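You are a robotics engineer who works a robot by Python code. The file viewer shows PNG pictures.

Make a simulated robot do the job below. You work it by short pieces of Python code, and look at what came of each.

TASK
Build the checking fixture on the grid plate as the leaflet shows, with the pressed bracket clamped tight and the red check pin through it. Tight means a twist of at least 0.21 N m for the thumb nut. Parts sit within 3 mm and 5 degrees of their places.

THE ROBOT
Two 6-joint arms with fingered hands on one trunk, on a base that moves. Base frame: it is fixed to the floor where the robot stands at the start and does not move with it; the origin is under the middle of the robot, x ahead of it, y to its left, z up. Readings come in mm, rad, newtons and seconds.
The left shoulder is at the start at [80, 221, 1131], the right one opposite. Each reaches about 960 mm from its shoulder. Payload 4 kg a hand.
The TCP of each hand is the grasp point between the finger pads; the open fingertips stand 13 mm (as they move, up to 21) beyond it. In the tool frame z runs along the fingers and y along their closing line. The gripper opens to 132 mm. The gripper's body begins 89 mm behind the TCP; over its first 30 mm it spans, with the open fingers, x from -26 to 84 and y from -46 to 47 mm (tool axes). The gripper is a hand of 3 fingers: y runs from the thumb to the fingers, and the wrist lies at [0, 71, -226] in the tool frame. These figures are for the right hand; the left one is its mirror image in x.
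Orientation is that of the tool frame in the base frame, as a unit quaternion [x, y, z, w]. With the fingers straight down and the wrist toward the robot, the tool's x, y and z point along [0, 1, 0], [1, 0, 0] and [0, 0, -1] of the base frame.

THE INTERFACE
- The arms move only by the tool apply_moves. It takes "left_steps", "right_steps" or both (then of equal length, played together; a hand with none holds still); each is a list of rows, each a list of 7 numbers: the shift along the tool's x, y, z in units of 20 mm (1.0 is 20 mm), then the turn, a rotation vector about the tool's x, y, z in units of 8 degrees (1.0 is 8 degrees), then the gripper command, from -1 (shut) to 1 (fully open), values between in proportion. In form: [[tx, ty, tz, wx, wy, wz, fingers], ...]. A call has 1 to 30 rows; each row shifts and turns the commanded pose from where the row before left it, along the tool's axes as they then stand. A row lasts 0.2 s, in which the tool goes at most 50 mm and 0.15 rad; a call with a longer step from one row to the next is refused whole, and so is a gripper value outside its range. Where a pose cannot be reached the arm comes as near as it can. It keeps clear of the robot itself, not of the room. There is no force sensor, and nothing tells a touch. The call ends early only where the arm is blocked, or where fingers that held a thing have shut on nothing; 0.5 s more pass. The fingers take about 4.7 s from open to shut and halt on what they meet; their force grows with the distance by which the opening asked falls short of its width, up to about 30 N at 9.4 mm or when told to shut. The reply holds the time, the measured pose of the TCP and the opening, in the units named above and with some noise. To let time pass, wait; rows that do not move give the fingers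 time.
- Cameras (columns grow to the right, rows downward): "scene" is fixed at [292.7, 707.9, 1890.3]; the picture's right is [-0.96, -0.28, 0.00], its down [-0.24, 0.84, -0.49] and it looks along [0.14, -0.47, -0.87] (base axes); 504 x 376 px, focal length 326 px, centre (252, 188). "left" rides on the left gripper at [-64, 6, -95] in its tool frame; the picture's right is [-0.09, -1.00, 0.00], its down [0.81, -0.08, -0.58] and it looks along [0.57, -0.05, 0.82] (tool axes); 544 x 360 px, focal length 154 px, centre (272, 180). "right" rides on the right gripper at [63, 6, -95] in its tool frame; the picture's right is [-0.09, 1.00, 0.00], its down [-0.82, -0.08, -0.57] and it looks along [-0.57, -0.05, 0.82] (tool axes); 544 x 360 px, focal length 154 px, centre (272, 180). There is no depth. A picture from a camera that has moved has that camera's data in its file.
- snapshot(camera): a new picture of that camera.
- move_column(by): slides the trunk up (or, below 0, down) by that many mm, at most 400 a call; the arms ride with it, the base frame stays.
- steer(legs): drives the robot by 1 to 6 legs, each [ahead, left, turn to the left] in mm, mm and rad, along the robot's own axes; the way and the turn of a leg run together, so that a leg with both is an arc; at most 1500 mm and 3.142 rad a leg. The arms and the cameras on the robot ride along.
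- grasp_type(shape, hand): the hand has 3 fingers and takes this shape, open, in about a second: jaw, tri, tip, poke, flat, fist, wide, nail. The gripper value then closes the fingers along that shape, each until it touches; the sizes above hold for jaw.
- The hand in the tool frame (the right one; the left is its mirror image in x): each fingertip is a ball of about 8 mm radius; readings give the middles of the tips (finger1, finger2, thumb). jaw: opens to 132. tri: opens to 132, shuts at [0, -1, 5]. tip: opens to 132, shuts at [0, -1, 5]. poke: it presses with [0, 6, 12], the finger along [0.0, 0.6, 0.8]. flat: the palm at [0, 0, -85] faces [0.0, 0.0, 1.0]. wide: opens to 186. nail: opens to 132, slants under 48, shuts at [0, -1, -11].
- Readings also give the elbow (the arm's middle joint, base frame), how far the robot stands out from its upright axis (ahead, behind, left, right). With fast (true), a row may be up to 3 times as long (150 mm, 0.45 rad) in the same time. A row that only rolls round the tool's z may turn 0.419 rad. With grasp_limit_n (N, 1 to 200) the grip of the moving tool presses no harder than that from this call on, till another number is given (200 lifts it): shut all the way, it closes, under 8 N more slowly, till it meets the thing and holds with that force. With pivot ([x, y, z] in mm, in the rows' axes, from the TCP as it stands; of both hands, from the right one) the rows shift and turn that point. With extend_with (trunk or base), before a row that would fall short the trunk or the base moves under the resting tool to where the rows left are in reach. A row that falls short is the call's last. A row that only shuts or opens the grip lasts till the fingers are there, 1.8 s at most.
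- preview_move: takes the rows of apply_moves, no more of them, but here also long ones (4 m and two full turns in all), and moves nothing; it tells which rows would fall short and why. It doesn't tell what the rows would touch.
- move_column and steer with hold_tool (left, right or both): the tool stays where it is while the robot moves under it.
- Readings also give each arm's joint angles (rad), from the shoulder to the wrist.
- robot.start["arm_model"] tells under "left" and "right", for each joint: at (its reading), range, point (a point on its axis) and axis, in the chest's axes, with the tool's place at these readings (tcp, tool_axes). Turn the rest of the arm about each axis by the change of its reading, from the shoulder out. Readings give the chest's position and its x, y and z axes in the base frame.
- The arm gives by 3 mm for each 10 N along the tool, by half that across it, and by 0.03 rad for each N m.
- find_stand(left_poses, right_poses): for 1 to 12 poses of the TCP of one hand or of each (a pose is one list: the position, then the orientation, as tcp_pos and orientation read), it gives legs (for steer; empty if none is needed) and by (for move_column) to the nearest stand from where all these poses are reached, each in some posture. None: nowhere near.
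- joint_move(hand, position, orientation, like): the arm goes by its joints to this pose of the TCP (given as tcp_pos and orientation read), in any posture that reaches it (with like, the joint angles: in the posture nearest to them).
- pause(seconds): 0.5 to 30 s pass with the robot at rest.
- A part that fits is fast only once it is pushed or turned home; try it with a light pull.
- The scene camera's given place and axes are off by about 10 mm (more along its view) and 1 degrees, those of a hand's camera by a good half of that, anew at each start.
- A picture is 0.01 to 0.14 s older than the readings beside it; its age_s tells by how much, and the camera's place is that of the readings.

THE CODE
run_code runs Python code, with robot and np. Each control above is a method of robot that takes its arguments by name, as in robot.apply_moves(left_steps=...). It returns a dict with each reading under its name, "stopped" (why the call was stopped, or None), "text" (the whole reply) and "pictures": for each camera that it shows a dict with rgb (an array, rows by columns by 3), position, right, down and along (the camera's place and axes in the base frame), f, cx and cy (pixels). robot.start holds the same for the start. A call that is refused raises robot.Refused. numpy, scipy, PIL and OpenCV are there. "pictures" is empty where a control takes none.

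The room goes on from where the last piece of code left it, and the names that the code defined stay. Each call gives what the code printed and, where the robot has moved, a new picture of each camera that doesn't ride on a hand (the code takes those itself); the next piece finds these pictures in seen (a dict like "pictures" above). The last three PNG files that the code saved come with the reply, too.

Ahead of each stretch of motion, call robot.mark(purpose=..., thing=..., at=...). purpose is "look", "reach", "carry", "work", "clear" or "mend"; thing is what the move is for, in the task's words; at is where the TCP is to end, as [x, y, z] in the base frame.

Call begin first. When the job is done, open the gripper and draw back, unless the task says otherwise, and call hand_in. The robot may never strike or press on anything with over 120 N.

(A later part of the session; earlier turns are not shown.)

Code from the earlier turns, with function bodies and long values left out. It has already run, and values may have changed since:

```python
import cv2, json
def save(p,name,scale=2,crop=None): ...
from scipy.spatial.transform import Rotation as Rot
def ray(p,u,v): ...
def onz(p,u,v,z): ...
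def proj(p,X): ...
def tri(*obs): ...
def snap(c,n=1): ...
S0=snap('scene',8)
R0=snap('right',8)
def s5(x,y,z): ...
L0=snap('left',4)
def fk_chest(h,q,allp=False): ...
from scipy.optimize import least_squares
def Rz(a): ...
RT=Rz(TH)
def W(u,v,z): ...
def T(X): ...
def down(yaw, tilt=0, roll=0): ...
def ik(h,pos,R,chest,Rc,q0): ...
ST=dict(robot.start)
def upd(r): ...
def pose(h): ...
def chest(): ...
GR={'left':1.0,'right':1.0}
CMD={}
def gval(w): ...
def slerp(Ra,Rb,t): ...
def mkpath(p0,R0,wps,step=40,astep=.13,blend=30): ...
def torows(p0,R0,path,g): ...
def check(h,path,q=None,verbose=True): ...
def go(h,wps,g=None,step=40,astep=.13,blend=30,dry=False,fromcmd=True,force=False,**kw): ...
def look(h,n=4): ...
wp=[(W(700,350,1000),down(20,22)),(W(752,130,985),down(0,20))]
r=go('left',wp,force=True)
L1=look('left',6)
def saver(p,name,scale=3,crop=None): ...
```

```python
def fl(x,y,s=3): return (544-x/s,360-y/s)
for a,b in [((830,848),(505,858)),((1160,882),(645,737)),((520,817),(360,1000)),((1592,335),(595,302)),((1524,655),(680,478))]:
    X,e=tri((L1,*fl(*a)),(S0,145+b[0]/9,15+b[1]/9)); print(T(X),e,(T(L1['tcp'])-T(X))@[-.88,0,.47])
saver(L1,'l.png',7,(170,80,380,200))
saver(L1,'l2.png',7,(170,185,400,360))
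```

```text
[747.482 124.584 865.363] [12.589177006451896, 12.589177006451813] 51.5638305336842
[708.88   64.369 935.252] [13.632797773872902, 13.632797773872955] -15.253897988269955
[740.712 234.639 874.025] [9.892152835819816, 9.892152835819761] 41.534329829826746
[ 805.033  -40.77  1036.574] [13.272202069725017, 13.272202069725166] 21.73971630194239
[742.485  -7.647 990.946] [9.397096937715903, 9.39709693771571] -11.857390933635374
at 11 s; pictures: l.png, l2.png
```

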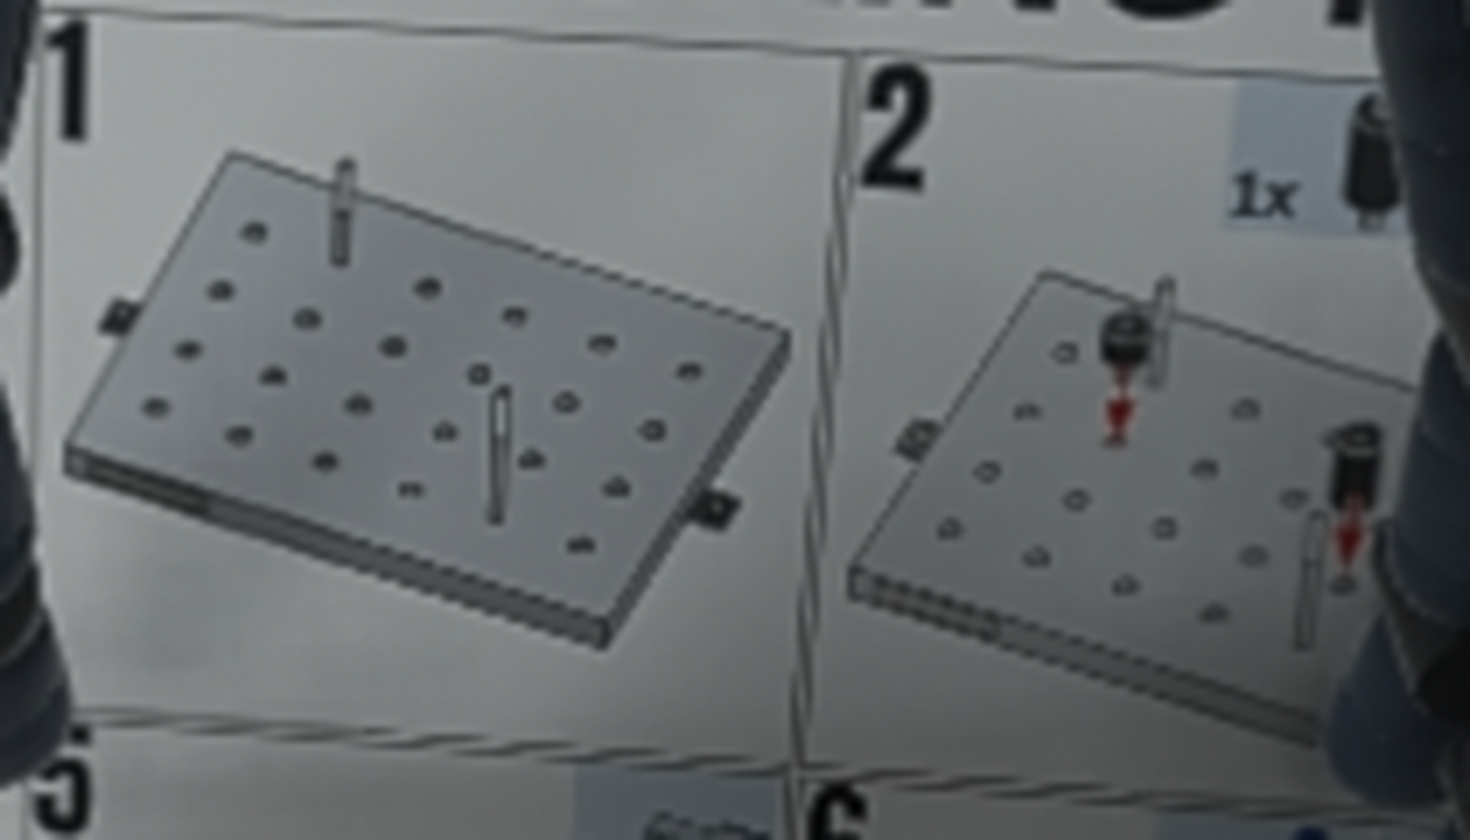

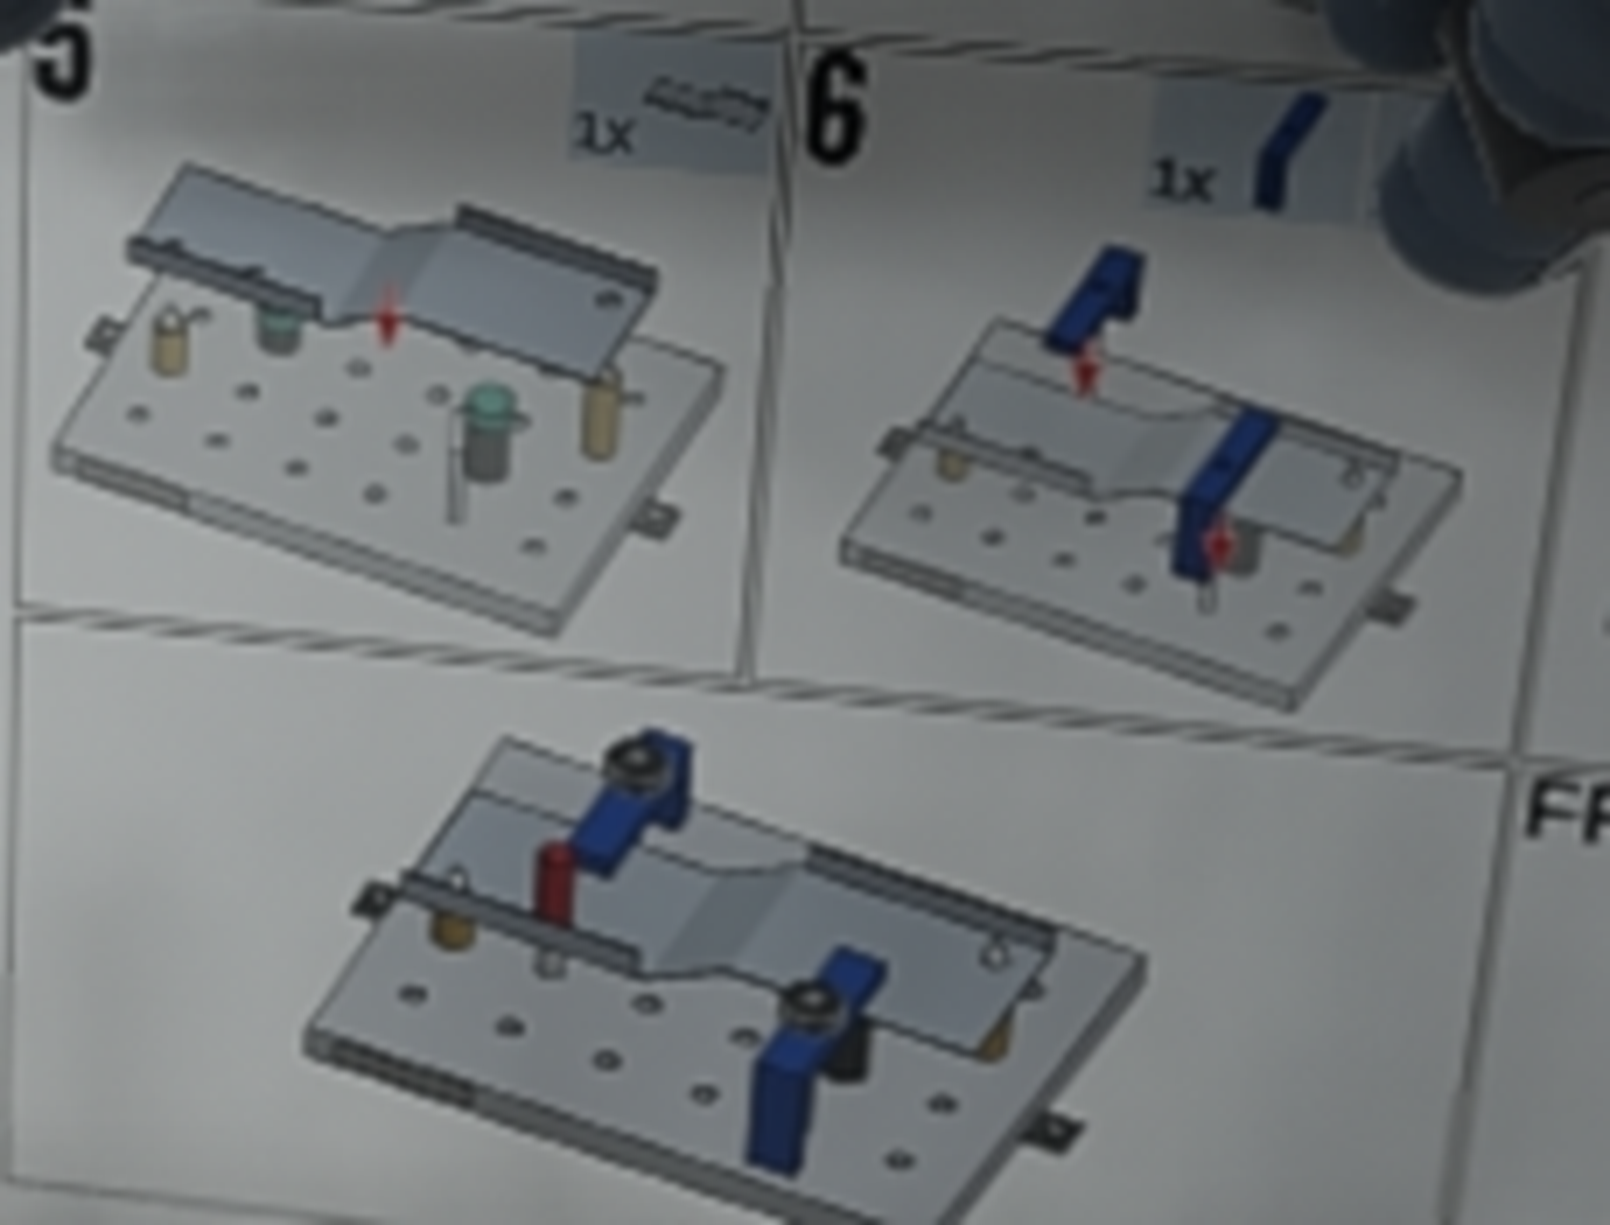

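```python
wp=[(W(738,20,985),down(-6,20))]
wp2=[(W(738,-110,985),down(-15,20))]
go('left',wp+wp2,dry=True)
robot.mark(purpose='look',thing='leaflet',at=wp2[-1][0].tolist())
r=go('left',wp,force=True)
L2=look('left',6)
saver(L2,'l.png',3)
```

```text
plan 7 rows; margin 0.05 err 0 q [-0.74   0.473  0.     1.512 -0.828 -1.929 -1.287]
every row is in reach
left fingertips at the last pose, as now bent (base frame): [[604.0, -411.0, 976.0], [622.0, -424.0, 984.0], [698.0, -296.0, 981.0]]
left at [737.843  18.578 983.8  ] err [-0.157 -1.422 -1.2  ] rot err [ 0.47  0.2  -0.08] w 131.6 t 11.9
at 12 s; pictures: scene, l.png
```

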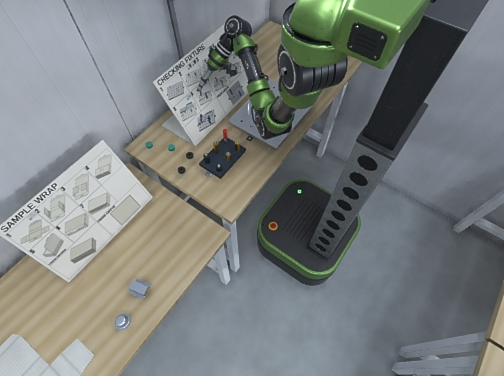

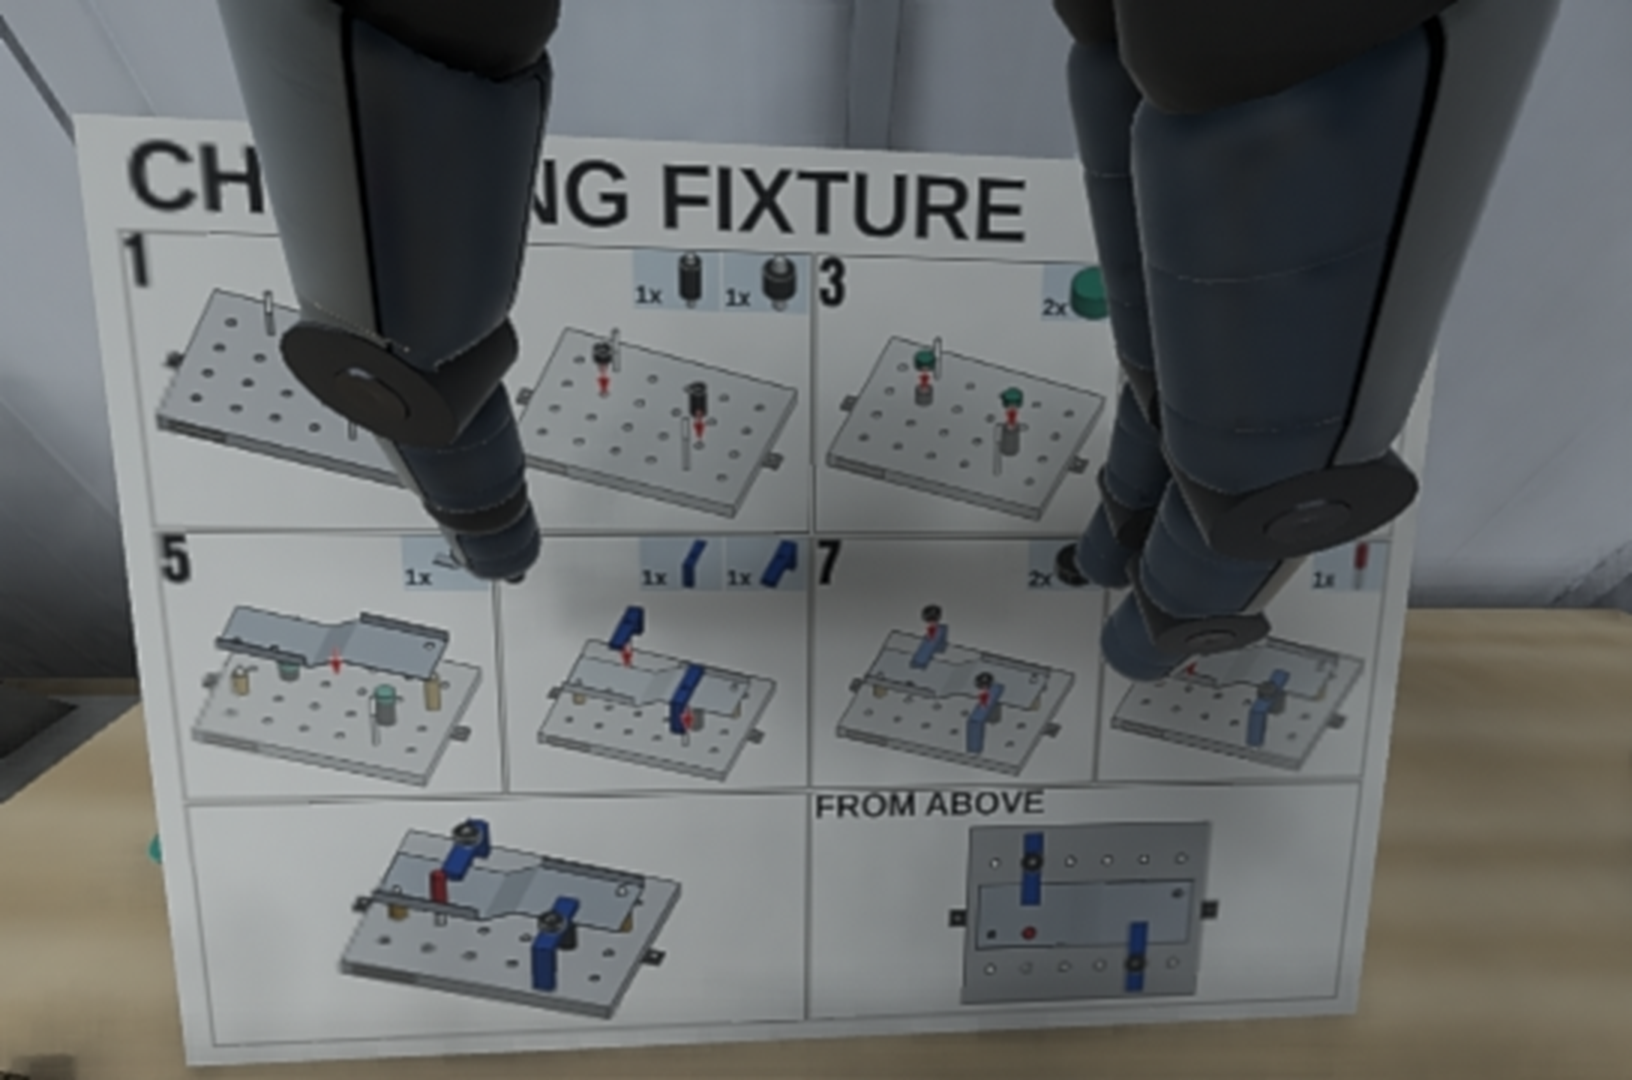

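```python
for a,b in [((830,848),(507,793)),((1160,882),(809,788)),((520,817),(188,801)),((1510,913),(1095,782)),((528,243),(118,231)),((1467,455),(1012,397))]:
    X,e=tri((L1,*fl(*a)),(L2,*fl(*b))); print(T(X),e,(T(L2['tcp'])-T(X))@[-.88,0,.47])
wp2=[(W(742,-105,985),down(-15,20))]
r=go('left',wp2,force=True)
L3=look('left',8)
saver(L3,'l.png',3)
saver(L3,'l2.png',10,(200,75,340,185))
saver(L2,'l3.png',10,(300,265,420,345))
```

```text
[723.32  119.803 895.614] [0.05882038895712031, 0.0588203889572611] 28.66658527216328
[726.398  20.25  891.045] [0.21443742805410632, 0.2144374280543364] 33.523327519932124
[719.87  213.964 899.924] [0.590321802270951, 0.5903218022709915] 23.60549322380719
[729.84  -83.564 887.798] [0.009952252534276665, 0.009952252534462589] 38.077702067318505
[ 802.231  213.527 1044.484] [1.138679522273442, 1.1386795222735429] 28.139724678581743
[ 794.77   -45.083 1004.907] [1.365887068820104, 1.3658870688198967] 40.17529421812798
left at [ 739.555 -107.756  985.6  ] err [-2.445 -2.756  0.6  ] rot err [0.12 0.32 0.05] w 131.6 t 13.4
at 13 s; pictures: scene, l.png, l2.png, l3.png
```

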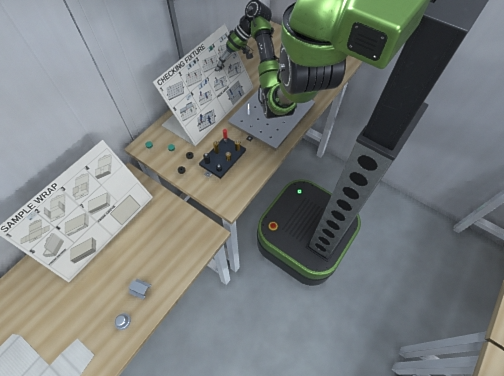

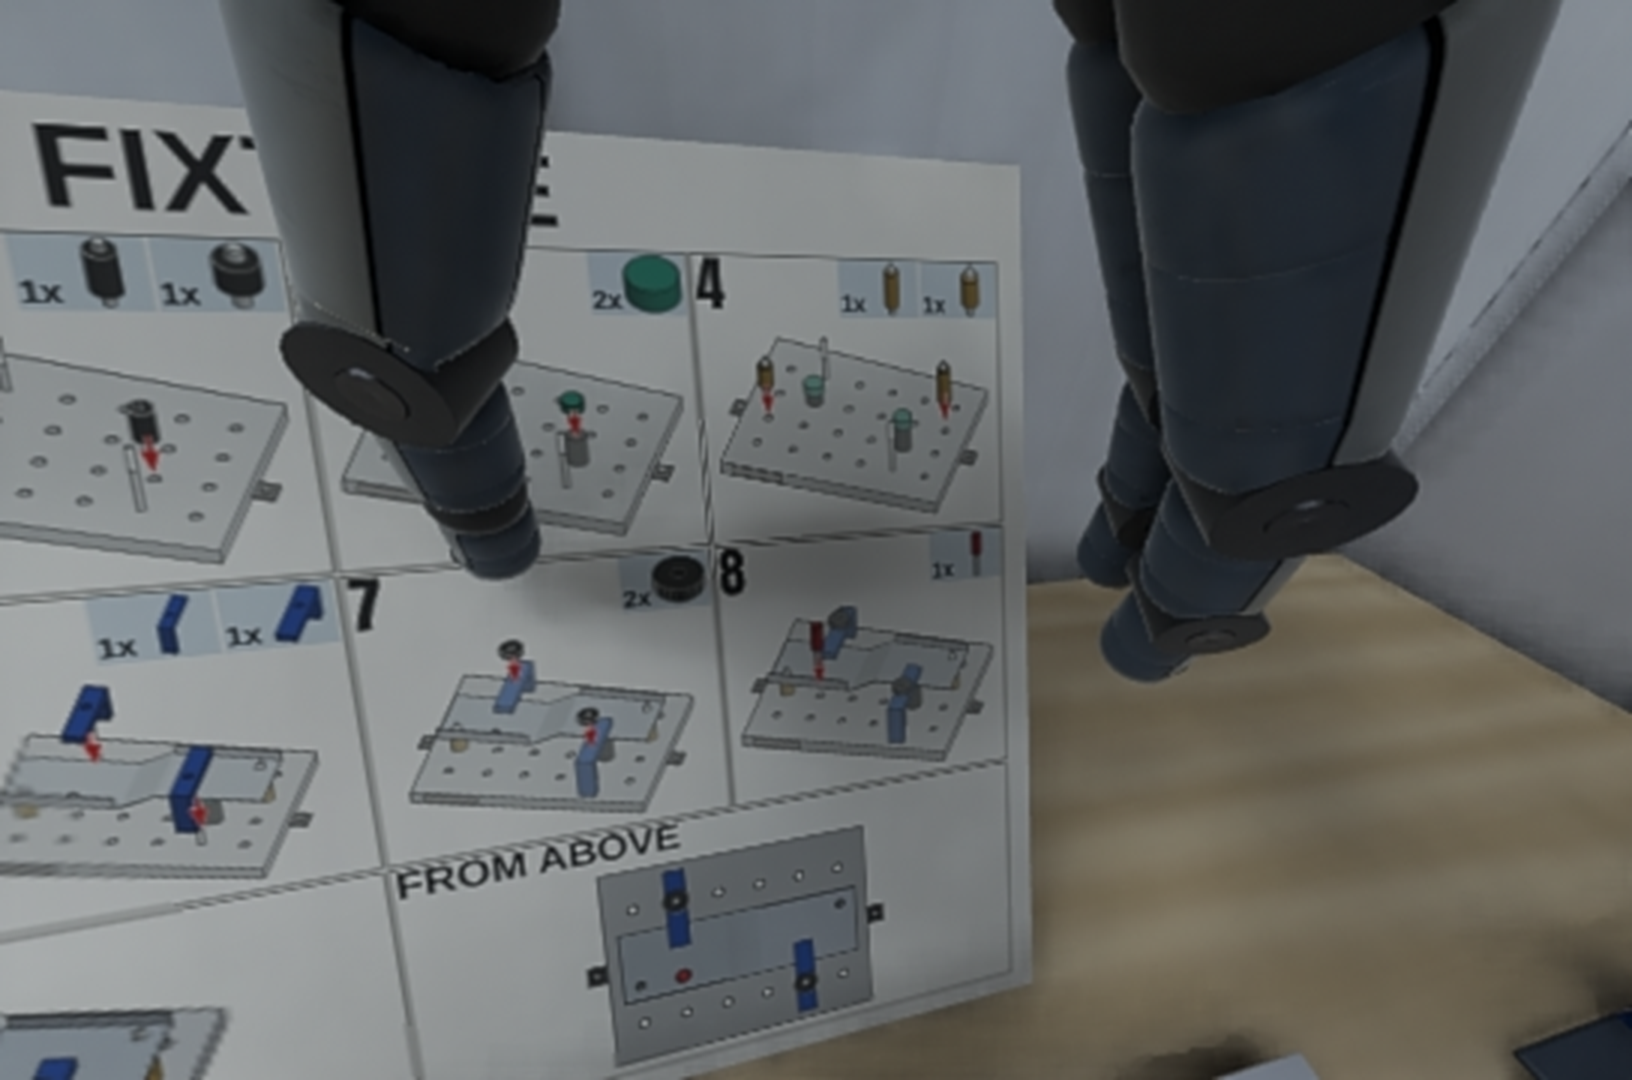

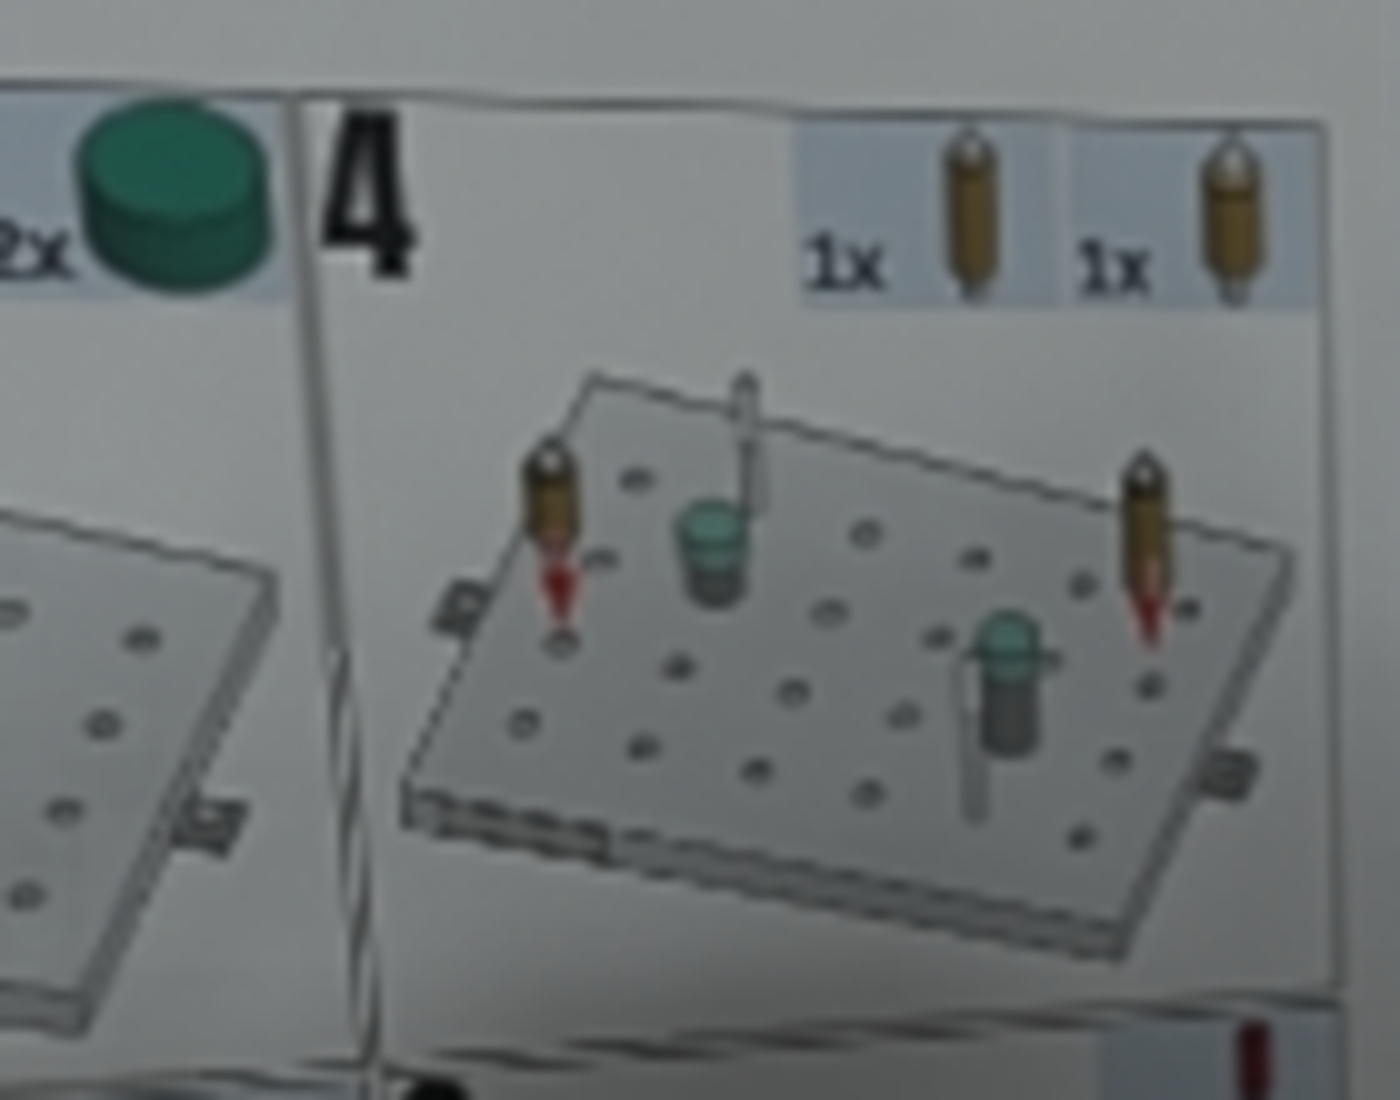

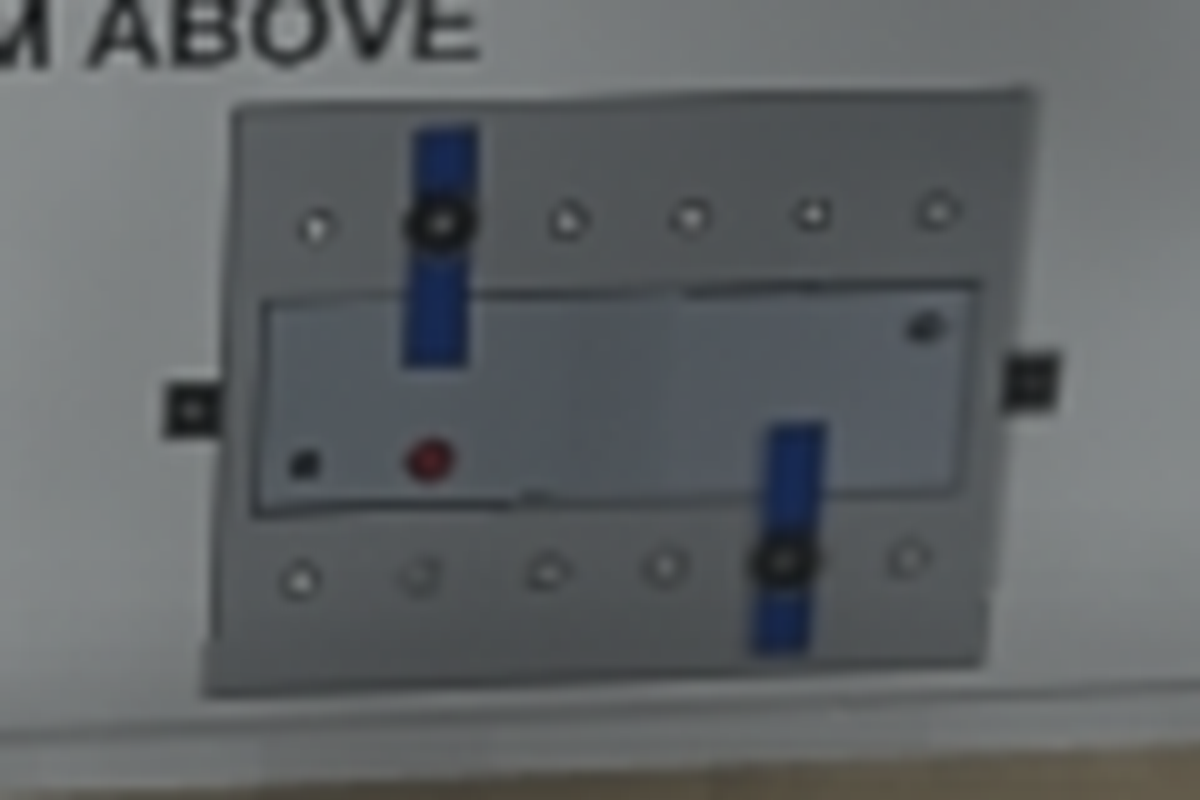

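```python
wp=[(W(560,-70,945),down(-40,0))]
robot.mark(purpose='reach',thing='tall black post',at=W(610,270,830).tolist())
r=go('left',wp)
L4=look('left',8)
saver(L4,'l.png',3)
save(R0,'r.png',10,(290,15,400,110))
save(S0,'s.png',12,(225,85,320,155))
```

```text
Traceback (most recent call last):
  File "code12", line 4, in <module>
    r=go('left',wp)
  File "code7", line 44, in go
    if not force: assert w>0.02 and e<.01,(w,e,q)
                         ^^^^^^^^^^^^^^^^
AssertionError: (-0.05, 0, array([-0.894,  0.161,  0.   ,  1.891, -0.792, -2.057, -1.754]))
at 13 s; pictures: none, as the robot has not moved
```

```python
wp=[(W(560,-70,935),down(-55,0))]
robot.mark(purpose='reach',thing='tall black post',at=W(610,270,830).tolist())
r=go('left',wp)
L4=look('left',8)
saver(L4,'l.png',3)
save(R0,'r.png',10,(290,15,400,110))
save(S0,'s.png',12,(225,85,320,155))
```

```text
left at [556.609 -70.585 937.9  ] err [-3.391 -0.585  2.9  ] rot err [0.18 0.18 0.11] w 131.6 t 15.1
at 15 s; pictures: scene, l.png, r.png, s.png
```

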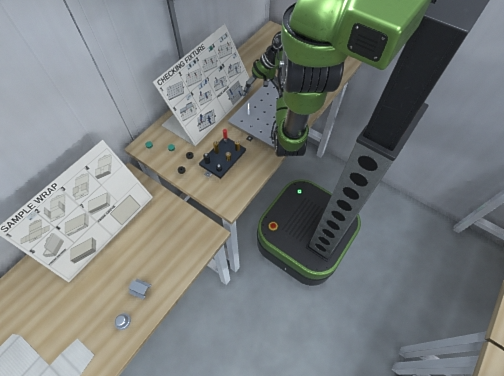

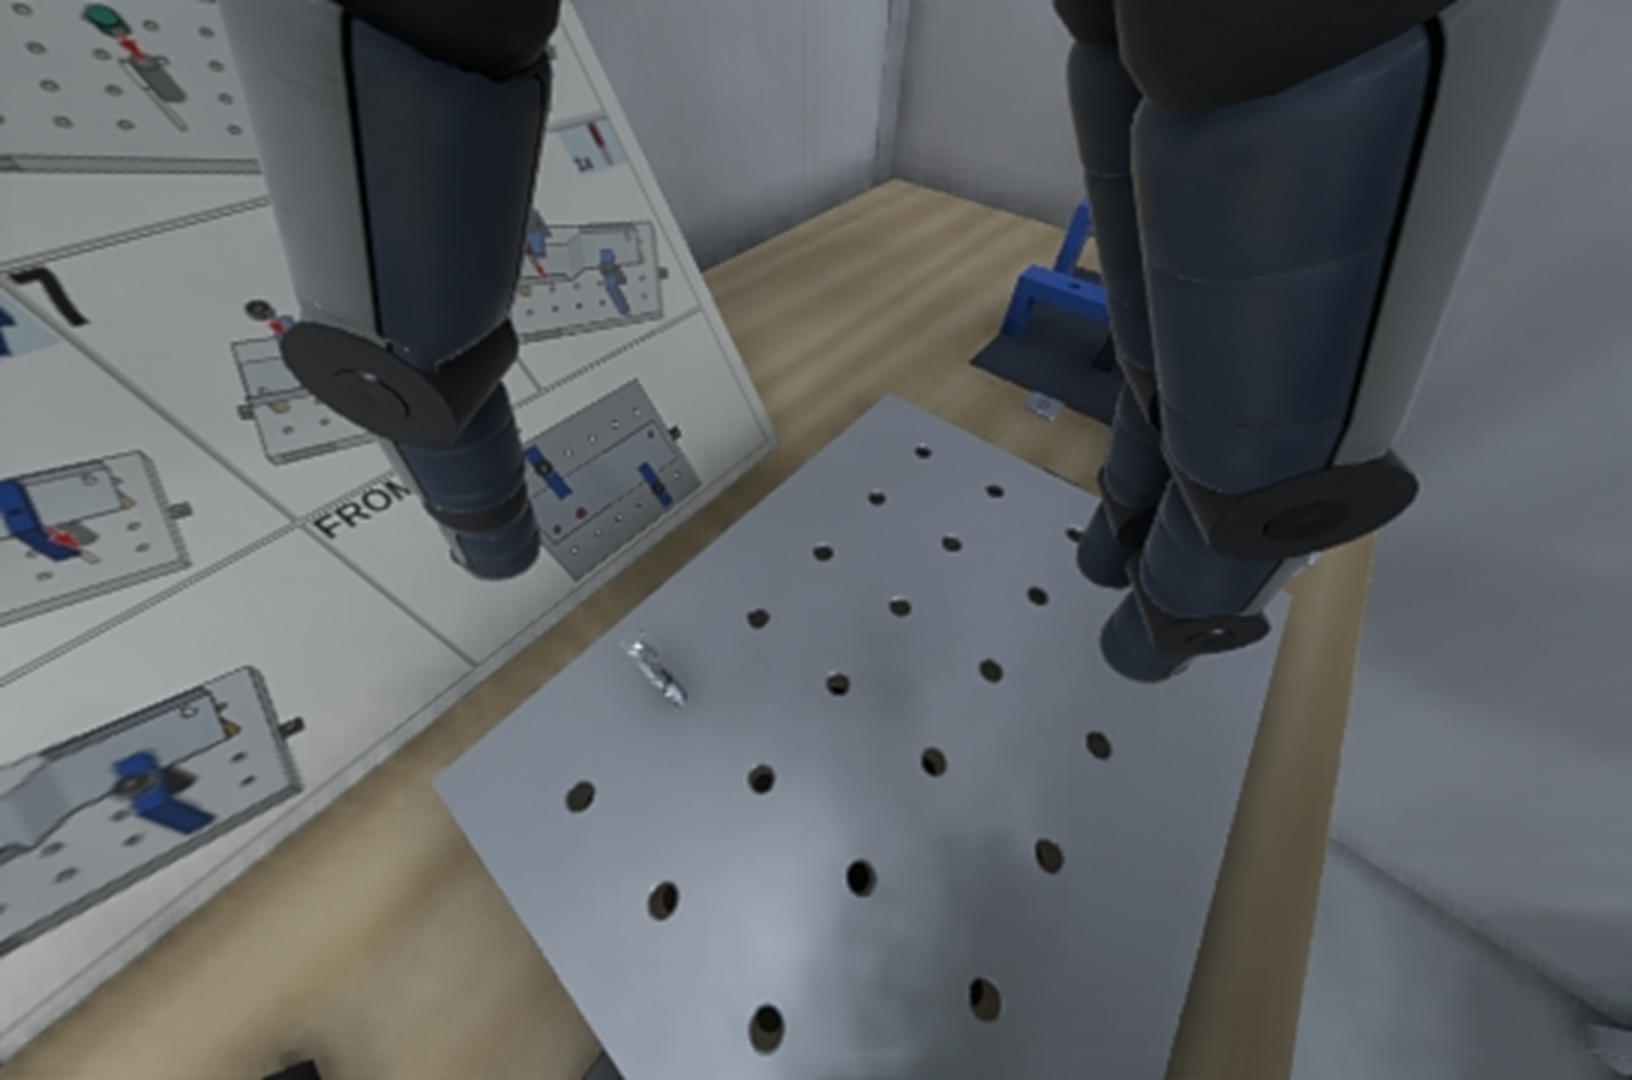

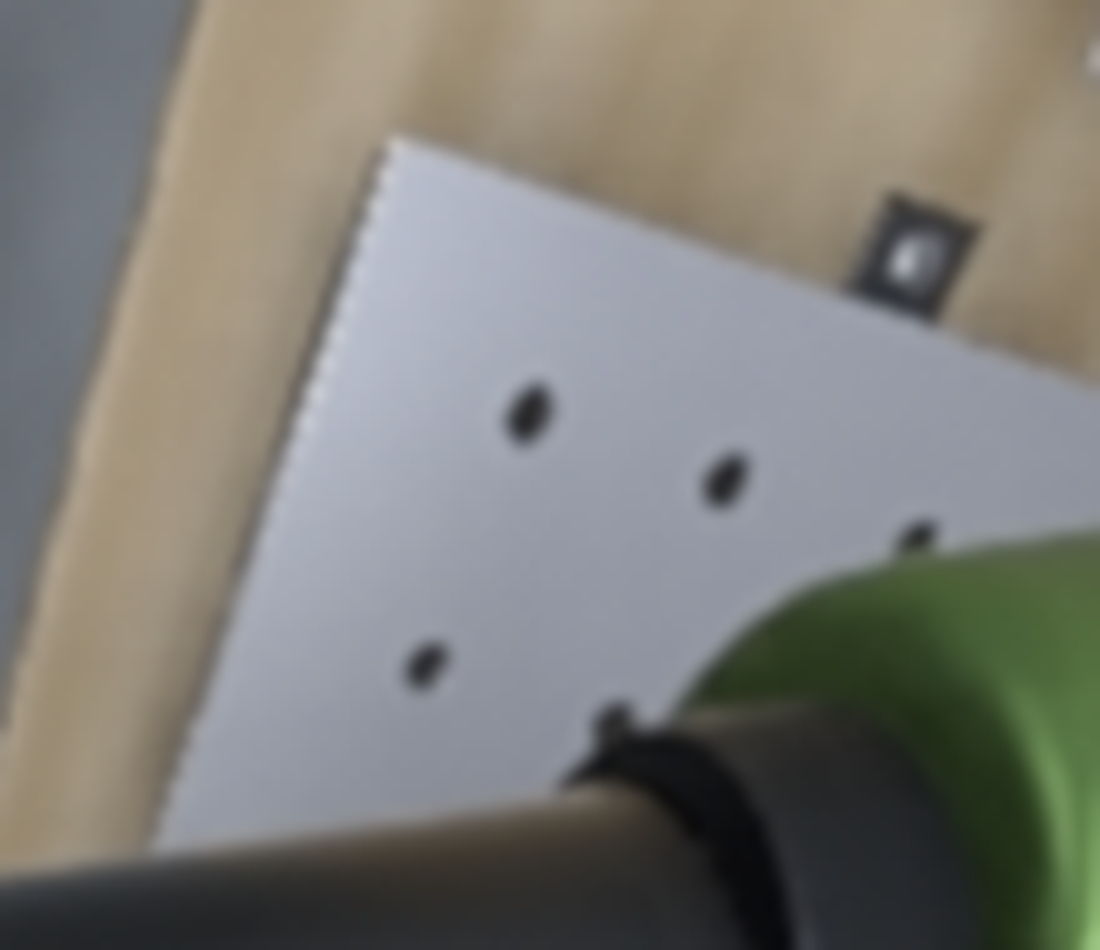

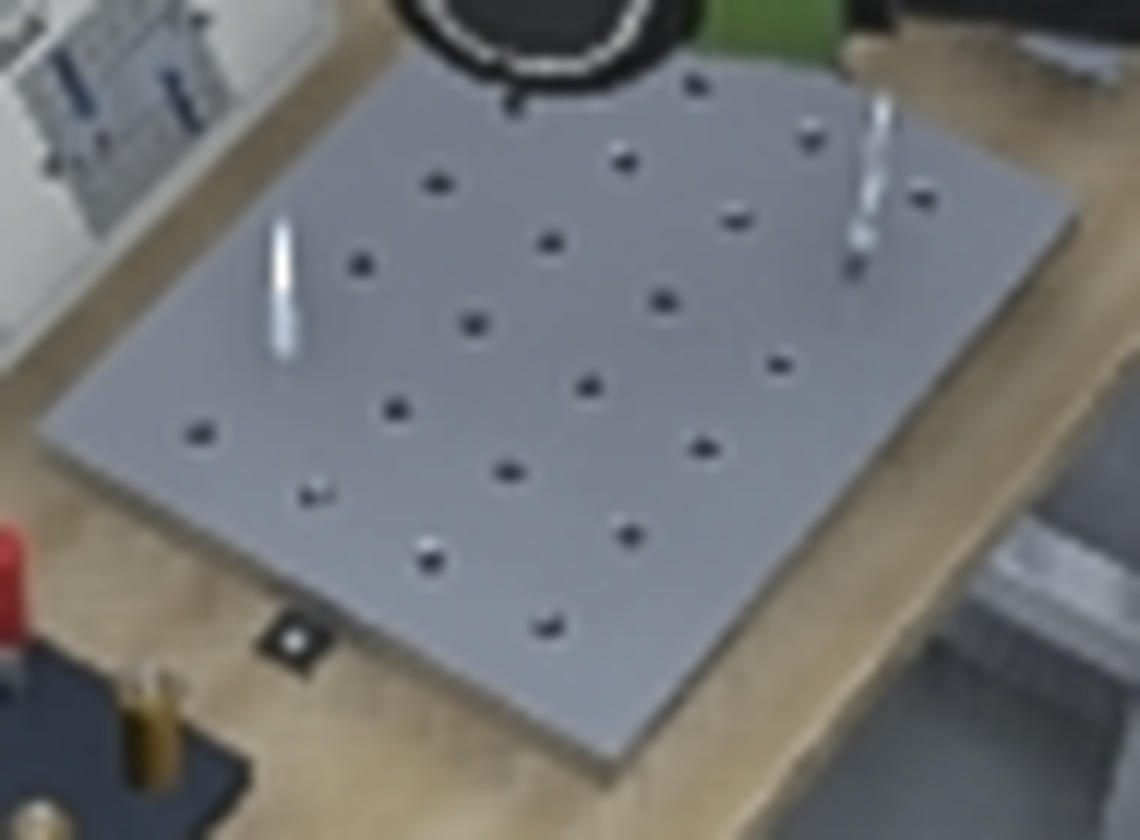

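```python
ps=[robot.snapshot(camera='left') for i in range(6)]
for q in ps: print(q['pictures']['left']['position'],q['pictures']['left']['along']*1000)
print(ps[0]['text'],ps[0]['taken'])
for i in range(3): print(robot.preview_move(left_steps=[[0,0,0,0,0,0,1]]))
p,R=pose('left'); tips=np.array(ST['left_fingertips'])
print('meas',p+tips@R.T); print('cmd',CMD['left'][0]+tips@CMD['left'][1].T)
for L in [L1,L2,L3,L4]:
    print(L['R'].T@(L['position']-L['tcp']),L['R'].T@L['right']*1000,L['R'].T@L['down']*1000,L['R'].T@L['along']*1000)
```

```text
[ 478.9 -198.6 1033.1] [ 199.3 -535.1 -820.9]
[ 478.9 -198.6 1033.1] [ 199.3 -535.1 -820.9]
[ 478.9 -198.6 1033.1] [ 199.3 -535.1 -820.9]
[ 478.9 -198.6 1033.1] [ 199.3 -535.1 -820.9]
[ 478.9 -198.6 1033.1] [ 199.3 -535.1 -820.9]
[ 478.9 -198.6 1033.1] [ 199.3 -535.1 -820.9]
taken 
{'stopped': None, 'text': 'every row is in reach\nleft fingertips at the last pose, as now bent (base frame): [[426.0, -265.0, 930.0], [432.0, -288.0, 930.0], [573.0, -238.0, 931.0]]', 'every row is in reach': '', 'left fingertips at the last pose, as now bent (base frame)': [[426.0, -265.0, 930.0], [432.0, -288.0, 930.0], [573.0, -238.0, 931.0]], 'pictures': {}}
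{'stopped': None, 'text': 'every row is in reach\nleft fingertips at the last pose, as now bent (base frame): [[426.0, -265.0, 930.0], [432.0, -288.0, 930.0], [573.0, -238.0, 931.0]]', 'every row is in reach': '', 'left fingertips at the last pose, as now bent (base frame)': [[426.0, -265.0, 930.0], [432.0, -288.0, 930.0], [573.0, -238.0, 931.0]], 'pictures': {}}
{'stopped': None, 'text': 'every row is in reach\nleft fingertips at the last pose, as now bent (base frame): [[426.0, -265.0, 930.0], [432.0, -288.0, 930.0], [573.0, -238.0, 931.0]]', 'every row is in reach': '', 'left fingertips at the last pose, as now bent (base frame)': [[426.0, -265.0, 930.0], [432.0, -288.0, 930.0], [573.0, -238.0, 931.0]], 'pictures': {}}
meas [[ 423.839 -264.522  933.216]
 [ 430.246 -287.86   933.609]
 [ 571.341 -236.907  933.538]]
cmd [[ 427.219 -265.001  930.2  ]
 [ 433.579 -288.35   930.7  ]
 [ 574.776 -237.679  930.7  ]]
[-61.59    4.102 -95.102] [ -89.058 -996.027   -0.857] [ 815.603  -72.431 -573.986] [571.596 -51.865 818.888]
[-63.819   5.017 -97.544] [ -94.085 -995.547   -1.28 ] [ 814.31   -76.133 -575.522] [572.835 -55.21  817.822]
[-62.334   5.498 -93.958] [ -94.314 -995.565    0.506] [ 813.87   -77.279 -575.973] [573.36  -53.935 817.441]
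[-61.723   4.239 -94.926] [ -93.431 -995.603    0.07 ] [ 814.847  -76.558 -574.749] [572.156 -53.572 818.35 ]
at 15 s; pictures: scene
```

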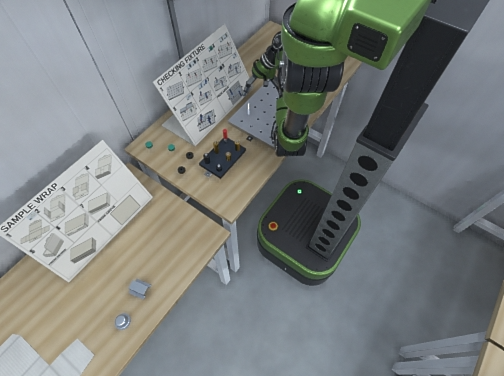

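```python
def camR(p): 
    M=np.array([p['right'],p['down'],p['along']],float).T
    U,_,Vt=np.linalg.svd(M); return U@Vt
NOM={}
for h,p in [('left',L0),('right',R0)]:
    Rt=Rot.from_quat(robot.start[h+'_orientation']).as_matrix()
    print(h,Rt.T@(p['position']-robot.start[h+'_tcp_pos']),(Rt.T@camR(p)).T)
NOM['left']=(np.array([-63.7,6.0,-95.2]),Rot.from_matrix([L['R'].T@camR(L) for L in [L2,L3,L4]]+[Rot.from_quat(robot.start['left_orientation']).as_matrix().T@camR(L0)]).mean().as_matrix())
NOM['right']=(np.array([63.4,6.0,-95]),Rot.from_quat(robot.start['right_orientation']).as_matrix().T@camR(R0))
def toolpose(p,h):
    c,Rc=NOM[h]; R=camR(p)@Rc.T; return np.array(p['position'])-R@c,R
def look(h,n=4):
    for i in range(12):
        a=robot.snapshot(camera=h)['pictures'][h]['position']
        if i and np.abs(a-b).max()<.05: break
        b=a
    p=snap(h,n); p['tcp'],p['R']=toolpose(p,h); p['tips']=np.array(ST[h+'_fingertips']); p['h']=h
    if h in CMD: print('look: tcp',T(p['tcp']),'err',T(p['tcp']-CMD[h][0]),'rot',np.degrees(T(Rot.from_matrix(p['R']@CMD[h][1].T).as_rotvec())).round(2))
    return p
for L in [L1,L2,L3,L4]: L['tcp'],L['R']=toolpose(L,'left'); print(T(L['tcp']))
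L4=look('left',8)
def blob(p,u,v,r):
    I=np.asarray(p['rgb'],float)[...,2]
    for it in range(3):
        if u<r+1 or v<r+1 or u>I.shape[1]-r-1 or v>I.shape[0]-r-1: return None
        yy,xx=np.mgrid[0:I.shape[0],0:I.shape[1]]+.5
        d=np.hypot(xx-u,yy-v)
        ring=I[(d>r*1.35+1)&(d<r*1.35+3.5)]; bg=np.median(ring)
        m=d<r*1.35+1
        w=np.clip((bg*.9-I)/(bg*.4),0,1)*m
        if w.sum()<2: return None
        u,v=(w*xx).sum()/w.sum(),(w*yy).sum()/w.sum()
    return u,v,w.sum(),ring.std()/bg
hs={(0,3):(580,797),(2,3):(758,618),(3,3):(823,552),(4,3):(877,498),(5,3):(923,452),(0,2):(663,900),(1,2):(761,779),(2,2):(838,684),(3,2):(900,607),(4,2):(952,544),(5,2):(995,491),(0,1):(767,1028),(1,1):(860,878),(2,1):(933,762),(3,1):(990,670),(4,1):(1037,596),(1,0):(985,999),(2,0):(1049,857),(3,0):(1098,745)}
H4={k:blob(L4,*fl(*v),3+ (v[1]-450)/130) for k,v in hs.items()}
for k,b in H4.items(): print(k,np.round(b,2),T(onz(L4,b[0],b[1],830)))
obj=np.array([[50*k[1],-50*k[0],0] for k in H4],float); img=np.array([b[:2] for b in H4.values()])
K=np.array([[154.5,0,272],[0,154.5,180],[0,0,1]])
ok,rv,tv=cv2.solvePnP(obj,img,K,None)
print(cv2.projectPoints(obj,rv,tv,K,None)[0][:,0]-img)
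print(T(L4['position']+camR(L4)@tv[:,0]), np.degrees(Rot.from_matrix(RT.T@camR(L4)@cv2.Rodrigues(rv)[0]).as_rotvec()))
```

```text
left [-63.276   6.72  -95.138] [[-0.093 -0.996  0.001]
 [ 0.813 -0.077 -0.577]
 [ 0.575 -0.053  0.817]]
right [ 64.1     6.333 -94.418] [[-0.093  0.996 -0.   ]
 [-0.815 -0.076 -0.574]
 [-0.572 -0.053  0.819]]
[753.911 129.508 984.031]
[737.025  19.792 985.936]
[ 741.345 -107.709  984.908]
[559.09  -71.103 937.531]
look: tcp [559.09  -71.103 937.531] err [-0.91  -1.103  2.531] rot [0.24 0.23 0.09]
(0, 3) [350.5   94.29  76.68   0.01] [600.218  20.264 830.   ]
(2, 3) [291.21 153.74  36.63   0.01] [600.742 -77.666 830.   ]
(3, 3) [269.56 175.51  27.04   0.  ] [ 601.073 -126.33   830.   ]
(4, 3) [251.66 193.64  18.67   0.01] [ 601.561 -174.471  830.   ]
(5, 3) [236.29 209.08  15.9    0.01] [ 601.895 -222.763  830.   ]
(0, 2) [322.8   59.58 103.21   0.02] [550.805  19.732 830.   ]
(1, 2) [290.07 100.17  68.78   0.03] [551.384 -29.415 830.   ]
(2, 2) [264.48 131.67  46.59   0.02] [551.767 -77.892 830.   ]
(3, 2) [243.86 157.27  32.45   0.02] [ 552.359 -126.31   830.   ]
(4, 2) [226.82 178.48  25.86   0.01] [ 552.993 -174.813  830.   ]
(5, 2) [212.32 196.12  18.86   0.01] [ 553.19  -223.118  830.   ]
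(0, 1) [288.33  16.78 159.17   0.05] [501.891  19.018 830.   ]
(1, 1) [256.82  67.14 100.1    0.08] [502.535 -29.79  830.   ]
(2, 1) [232.76 105.86  65.23   0.02] [503.335 -78.465 830.   ]
(3, 1) [213.6  136.31  46.08   0.01] [ 503.882 -126.945  830.   ]
(4, 1) [198.03 161.17  33.35   0.01] [ 504.515 -175.541  830.   ]
(1, 0) [215.83  26.57 123.7    0.03] [454.177 -30.248 830.   ]
(2, 0) [194.27  74.45  84.24   0.06] [454.764 -78.975 830.   ]
(3, 0) [177.76 111.46  60.83   0.01] [ 455.493 -127.534  830.   ]
[[-0.07  -0.155]
 [ 0.102 -0.017]
 [ 0.144 -0.004]
 [-0.006  0.069]
 [ 0.05   0.057]
 [-0.     0.167]
 [ 0.1   -0.069]
 [ 0.038  0.152]
 [-0.048  0.142]
 [-0.049  0.005]
 [ 0.162  0.034]
 [ 0.066  0.143]
 [ 0.026  0.104]
 [-0.089 -0.062]
 [-0.028 -0.049]
 [ 0.06  -0.218]
 [-0.257 -0.012]
 [-0.046 -0.085]
 [ 0.003 -0.229]]
[451.648  19.381 824.832] [ 0.496 -0.46   0.674]
at 15 s; pictures: none, as the robot has not moved
```

```python
PL=dict(o=np.array([451.6,19.4,824.8]),a=np.radians(.67))
def hole(c,r,dz=0): return RT@(PL['o']+Rz(PL['a'])@np.array([50*r,-50*c,dz]))
sh={(0,3):(200,433),(2,3):(361,265),(3,3):(438,183),(0,2):(315,495),(1,2):(397,410),(2,2):(474,324),(3,2):(551,243),(4,2):(624,161),(5,2):(695,85),(0,1):(430,559),(1,1):(509,472),(2,1):(589,386),(3,1):(664,302),(4,1):(737,220),(5,1):(812,140),(0,0):(548,626),(1,0):(630,536),(2,0):(705,448),(3,0):(778,365),(5,0):(922,199)}
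def adj(p,x):
    q=dict(p);Rc=camR(p)@Rot.from_rotvec(x[3:6]).as_matrix()
    q['position']=np.array(p['position'])+camR(p)@x[:3];q['right'],q['down'],q['along']=Rc.T;return q
def f(x):
    q=adj(S0,x); return np.r_[np.concatenate([proj(q,hole(*k))-[225+v[0]/12,85+v[1]/12] for k,v in sh.items()])/.3,x[:3]/12,x[3:]/.017]
s=least_squares(f,np.zeros(6));XS=s.x;print(XS,np.std(s.fun))
SC=adj(S0,XS)
def s9(x,y,z): return T(onz(SC,135+x/9,110+y/9,z))
for n,(x,y,z) in dict(g1=(127,308,820),g2=(327,332,820),n1=(492,403,822),n2=(419,535,822),bt=(652,465,822),bs=(757,532,822),br1=(735,375,822),br2=(842,442,822),br3=(925,352,822),red=(818,285,822)).items(): print(n,s9(x,y,z))
for z in [880,900,920]: print(z,s9(808,187,z),T(onz(SC,225+282/12,85+218/12,z)),T(onz(SC,225+885/12,85+95/12,z)))
```

```text
[ 7.512  4.172 -6.688  0.01   0.013 -0.006] 0.3594115300891256
g1 [832.598 343.661 820.   ]
g2 [750.715 299.534 820.   ]
n1 [663.63 285.54 822.  ]
n2 [642.352 357.053 822.   ]
bt [585.053 268.714 822.   ]
bs [525.855 268.558 822.   ]
br1 [586.633 209.035 822.   ]
br2 [525.58  209.132 822.   ]
br3 [526.018 147.944 822.   ]
red [588.274 147.015 822.   ]
880 [594.974 140.516 880.   ] [607.75  -35.953 880.   ] [ 469.813 -214.364  880.   ]
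900 [583.69  152.861 900.   ] [596.213 -20.128 900.   ] [ 460.997 -195.02   900.   ]
920 [572.405 165.206 920.   ] [584.677  -4.303 920.   ] [ 452.181 -175.676  920.   ]
at 15 s; pictures: none, as the robot has not moved
```

```python
robot.mark(purpose='reach',thing='tall black post',at=W(585,269,850).tolist())
r=go('left',[(W(572,170,940),down(-55,0))],g=gval(90))
L5=look('left',8)
r=go('left',[(W(585,269,920),down(-50,0))],g=gval(60),step=25)
L6=look('left',8)
print(ST['left_fingertips'],ST['left_joint angles'])
saver(L5,'l.png',3);saver(L6,'l2.png',3)
```

```text
left at [573.079 169.528 937.9  ] err [ 1.079 -0.472 -2.1  ] rot err [ 0.07  0.22 -0.05] w 88.6 t 17.2
look: tcp [571.902 168.988 936.381] err [-0.098 -1.012 -3.619] rot [ 0.17  0.25 -0.08]
left at [582.977 269.226 921.1  ] err [-2.023  0.226  1.1  ] rot err [-0.05  0.25  0.04] w 58.6 t 18.9
look: tcp [583.615 270.269 920.061] err [-1.385  1.269  0.061] rot [0.08 0.22 0.04]
[[-11.7, 37.7, 6.0], [12.2, 36.9, 6.2], [0.3, -39.0, 5.1]] [0.075, -0.236, 0.0, 2.246, -0.393, -1.428, -2.573]
at 19 s; pictures: scene, l.png, l2.png
```

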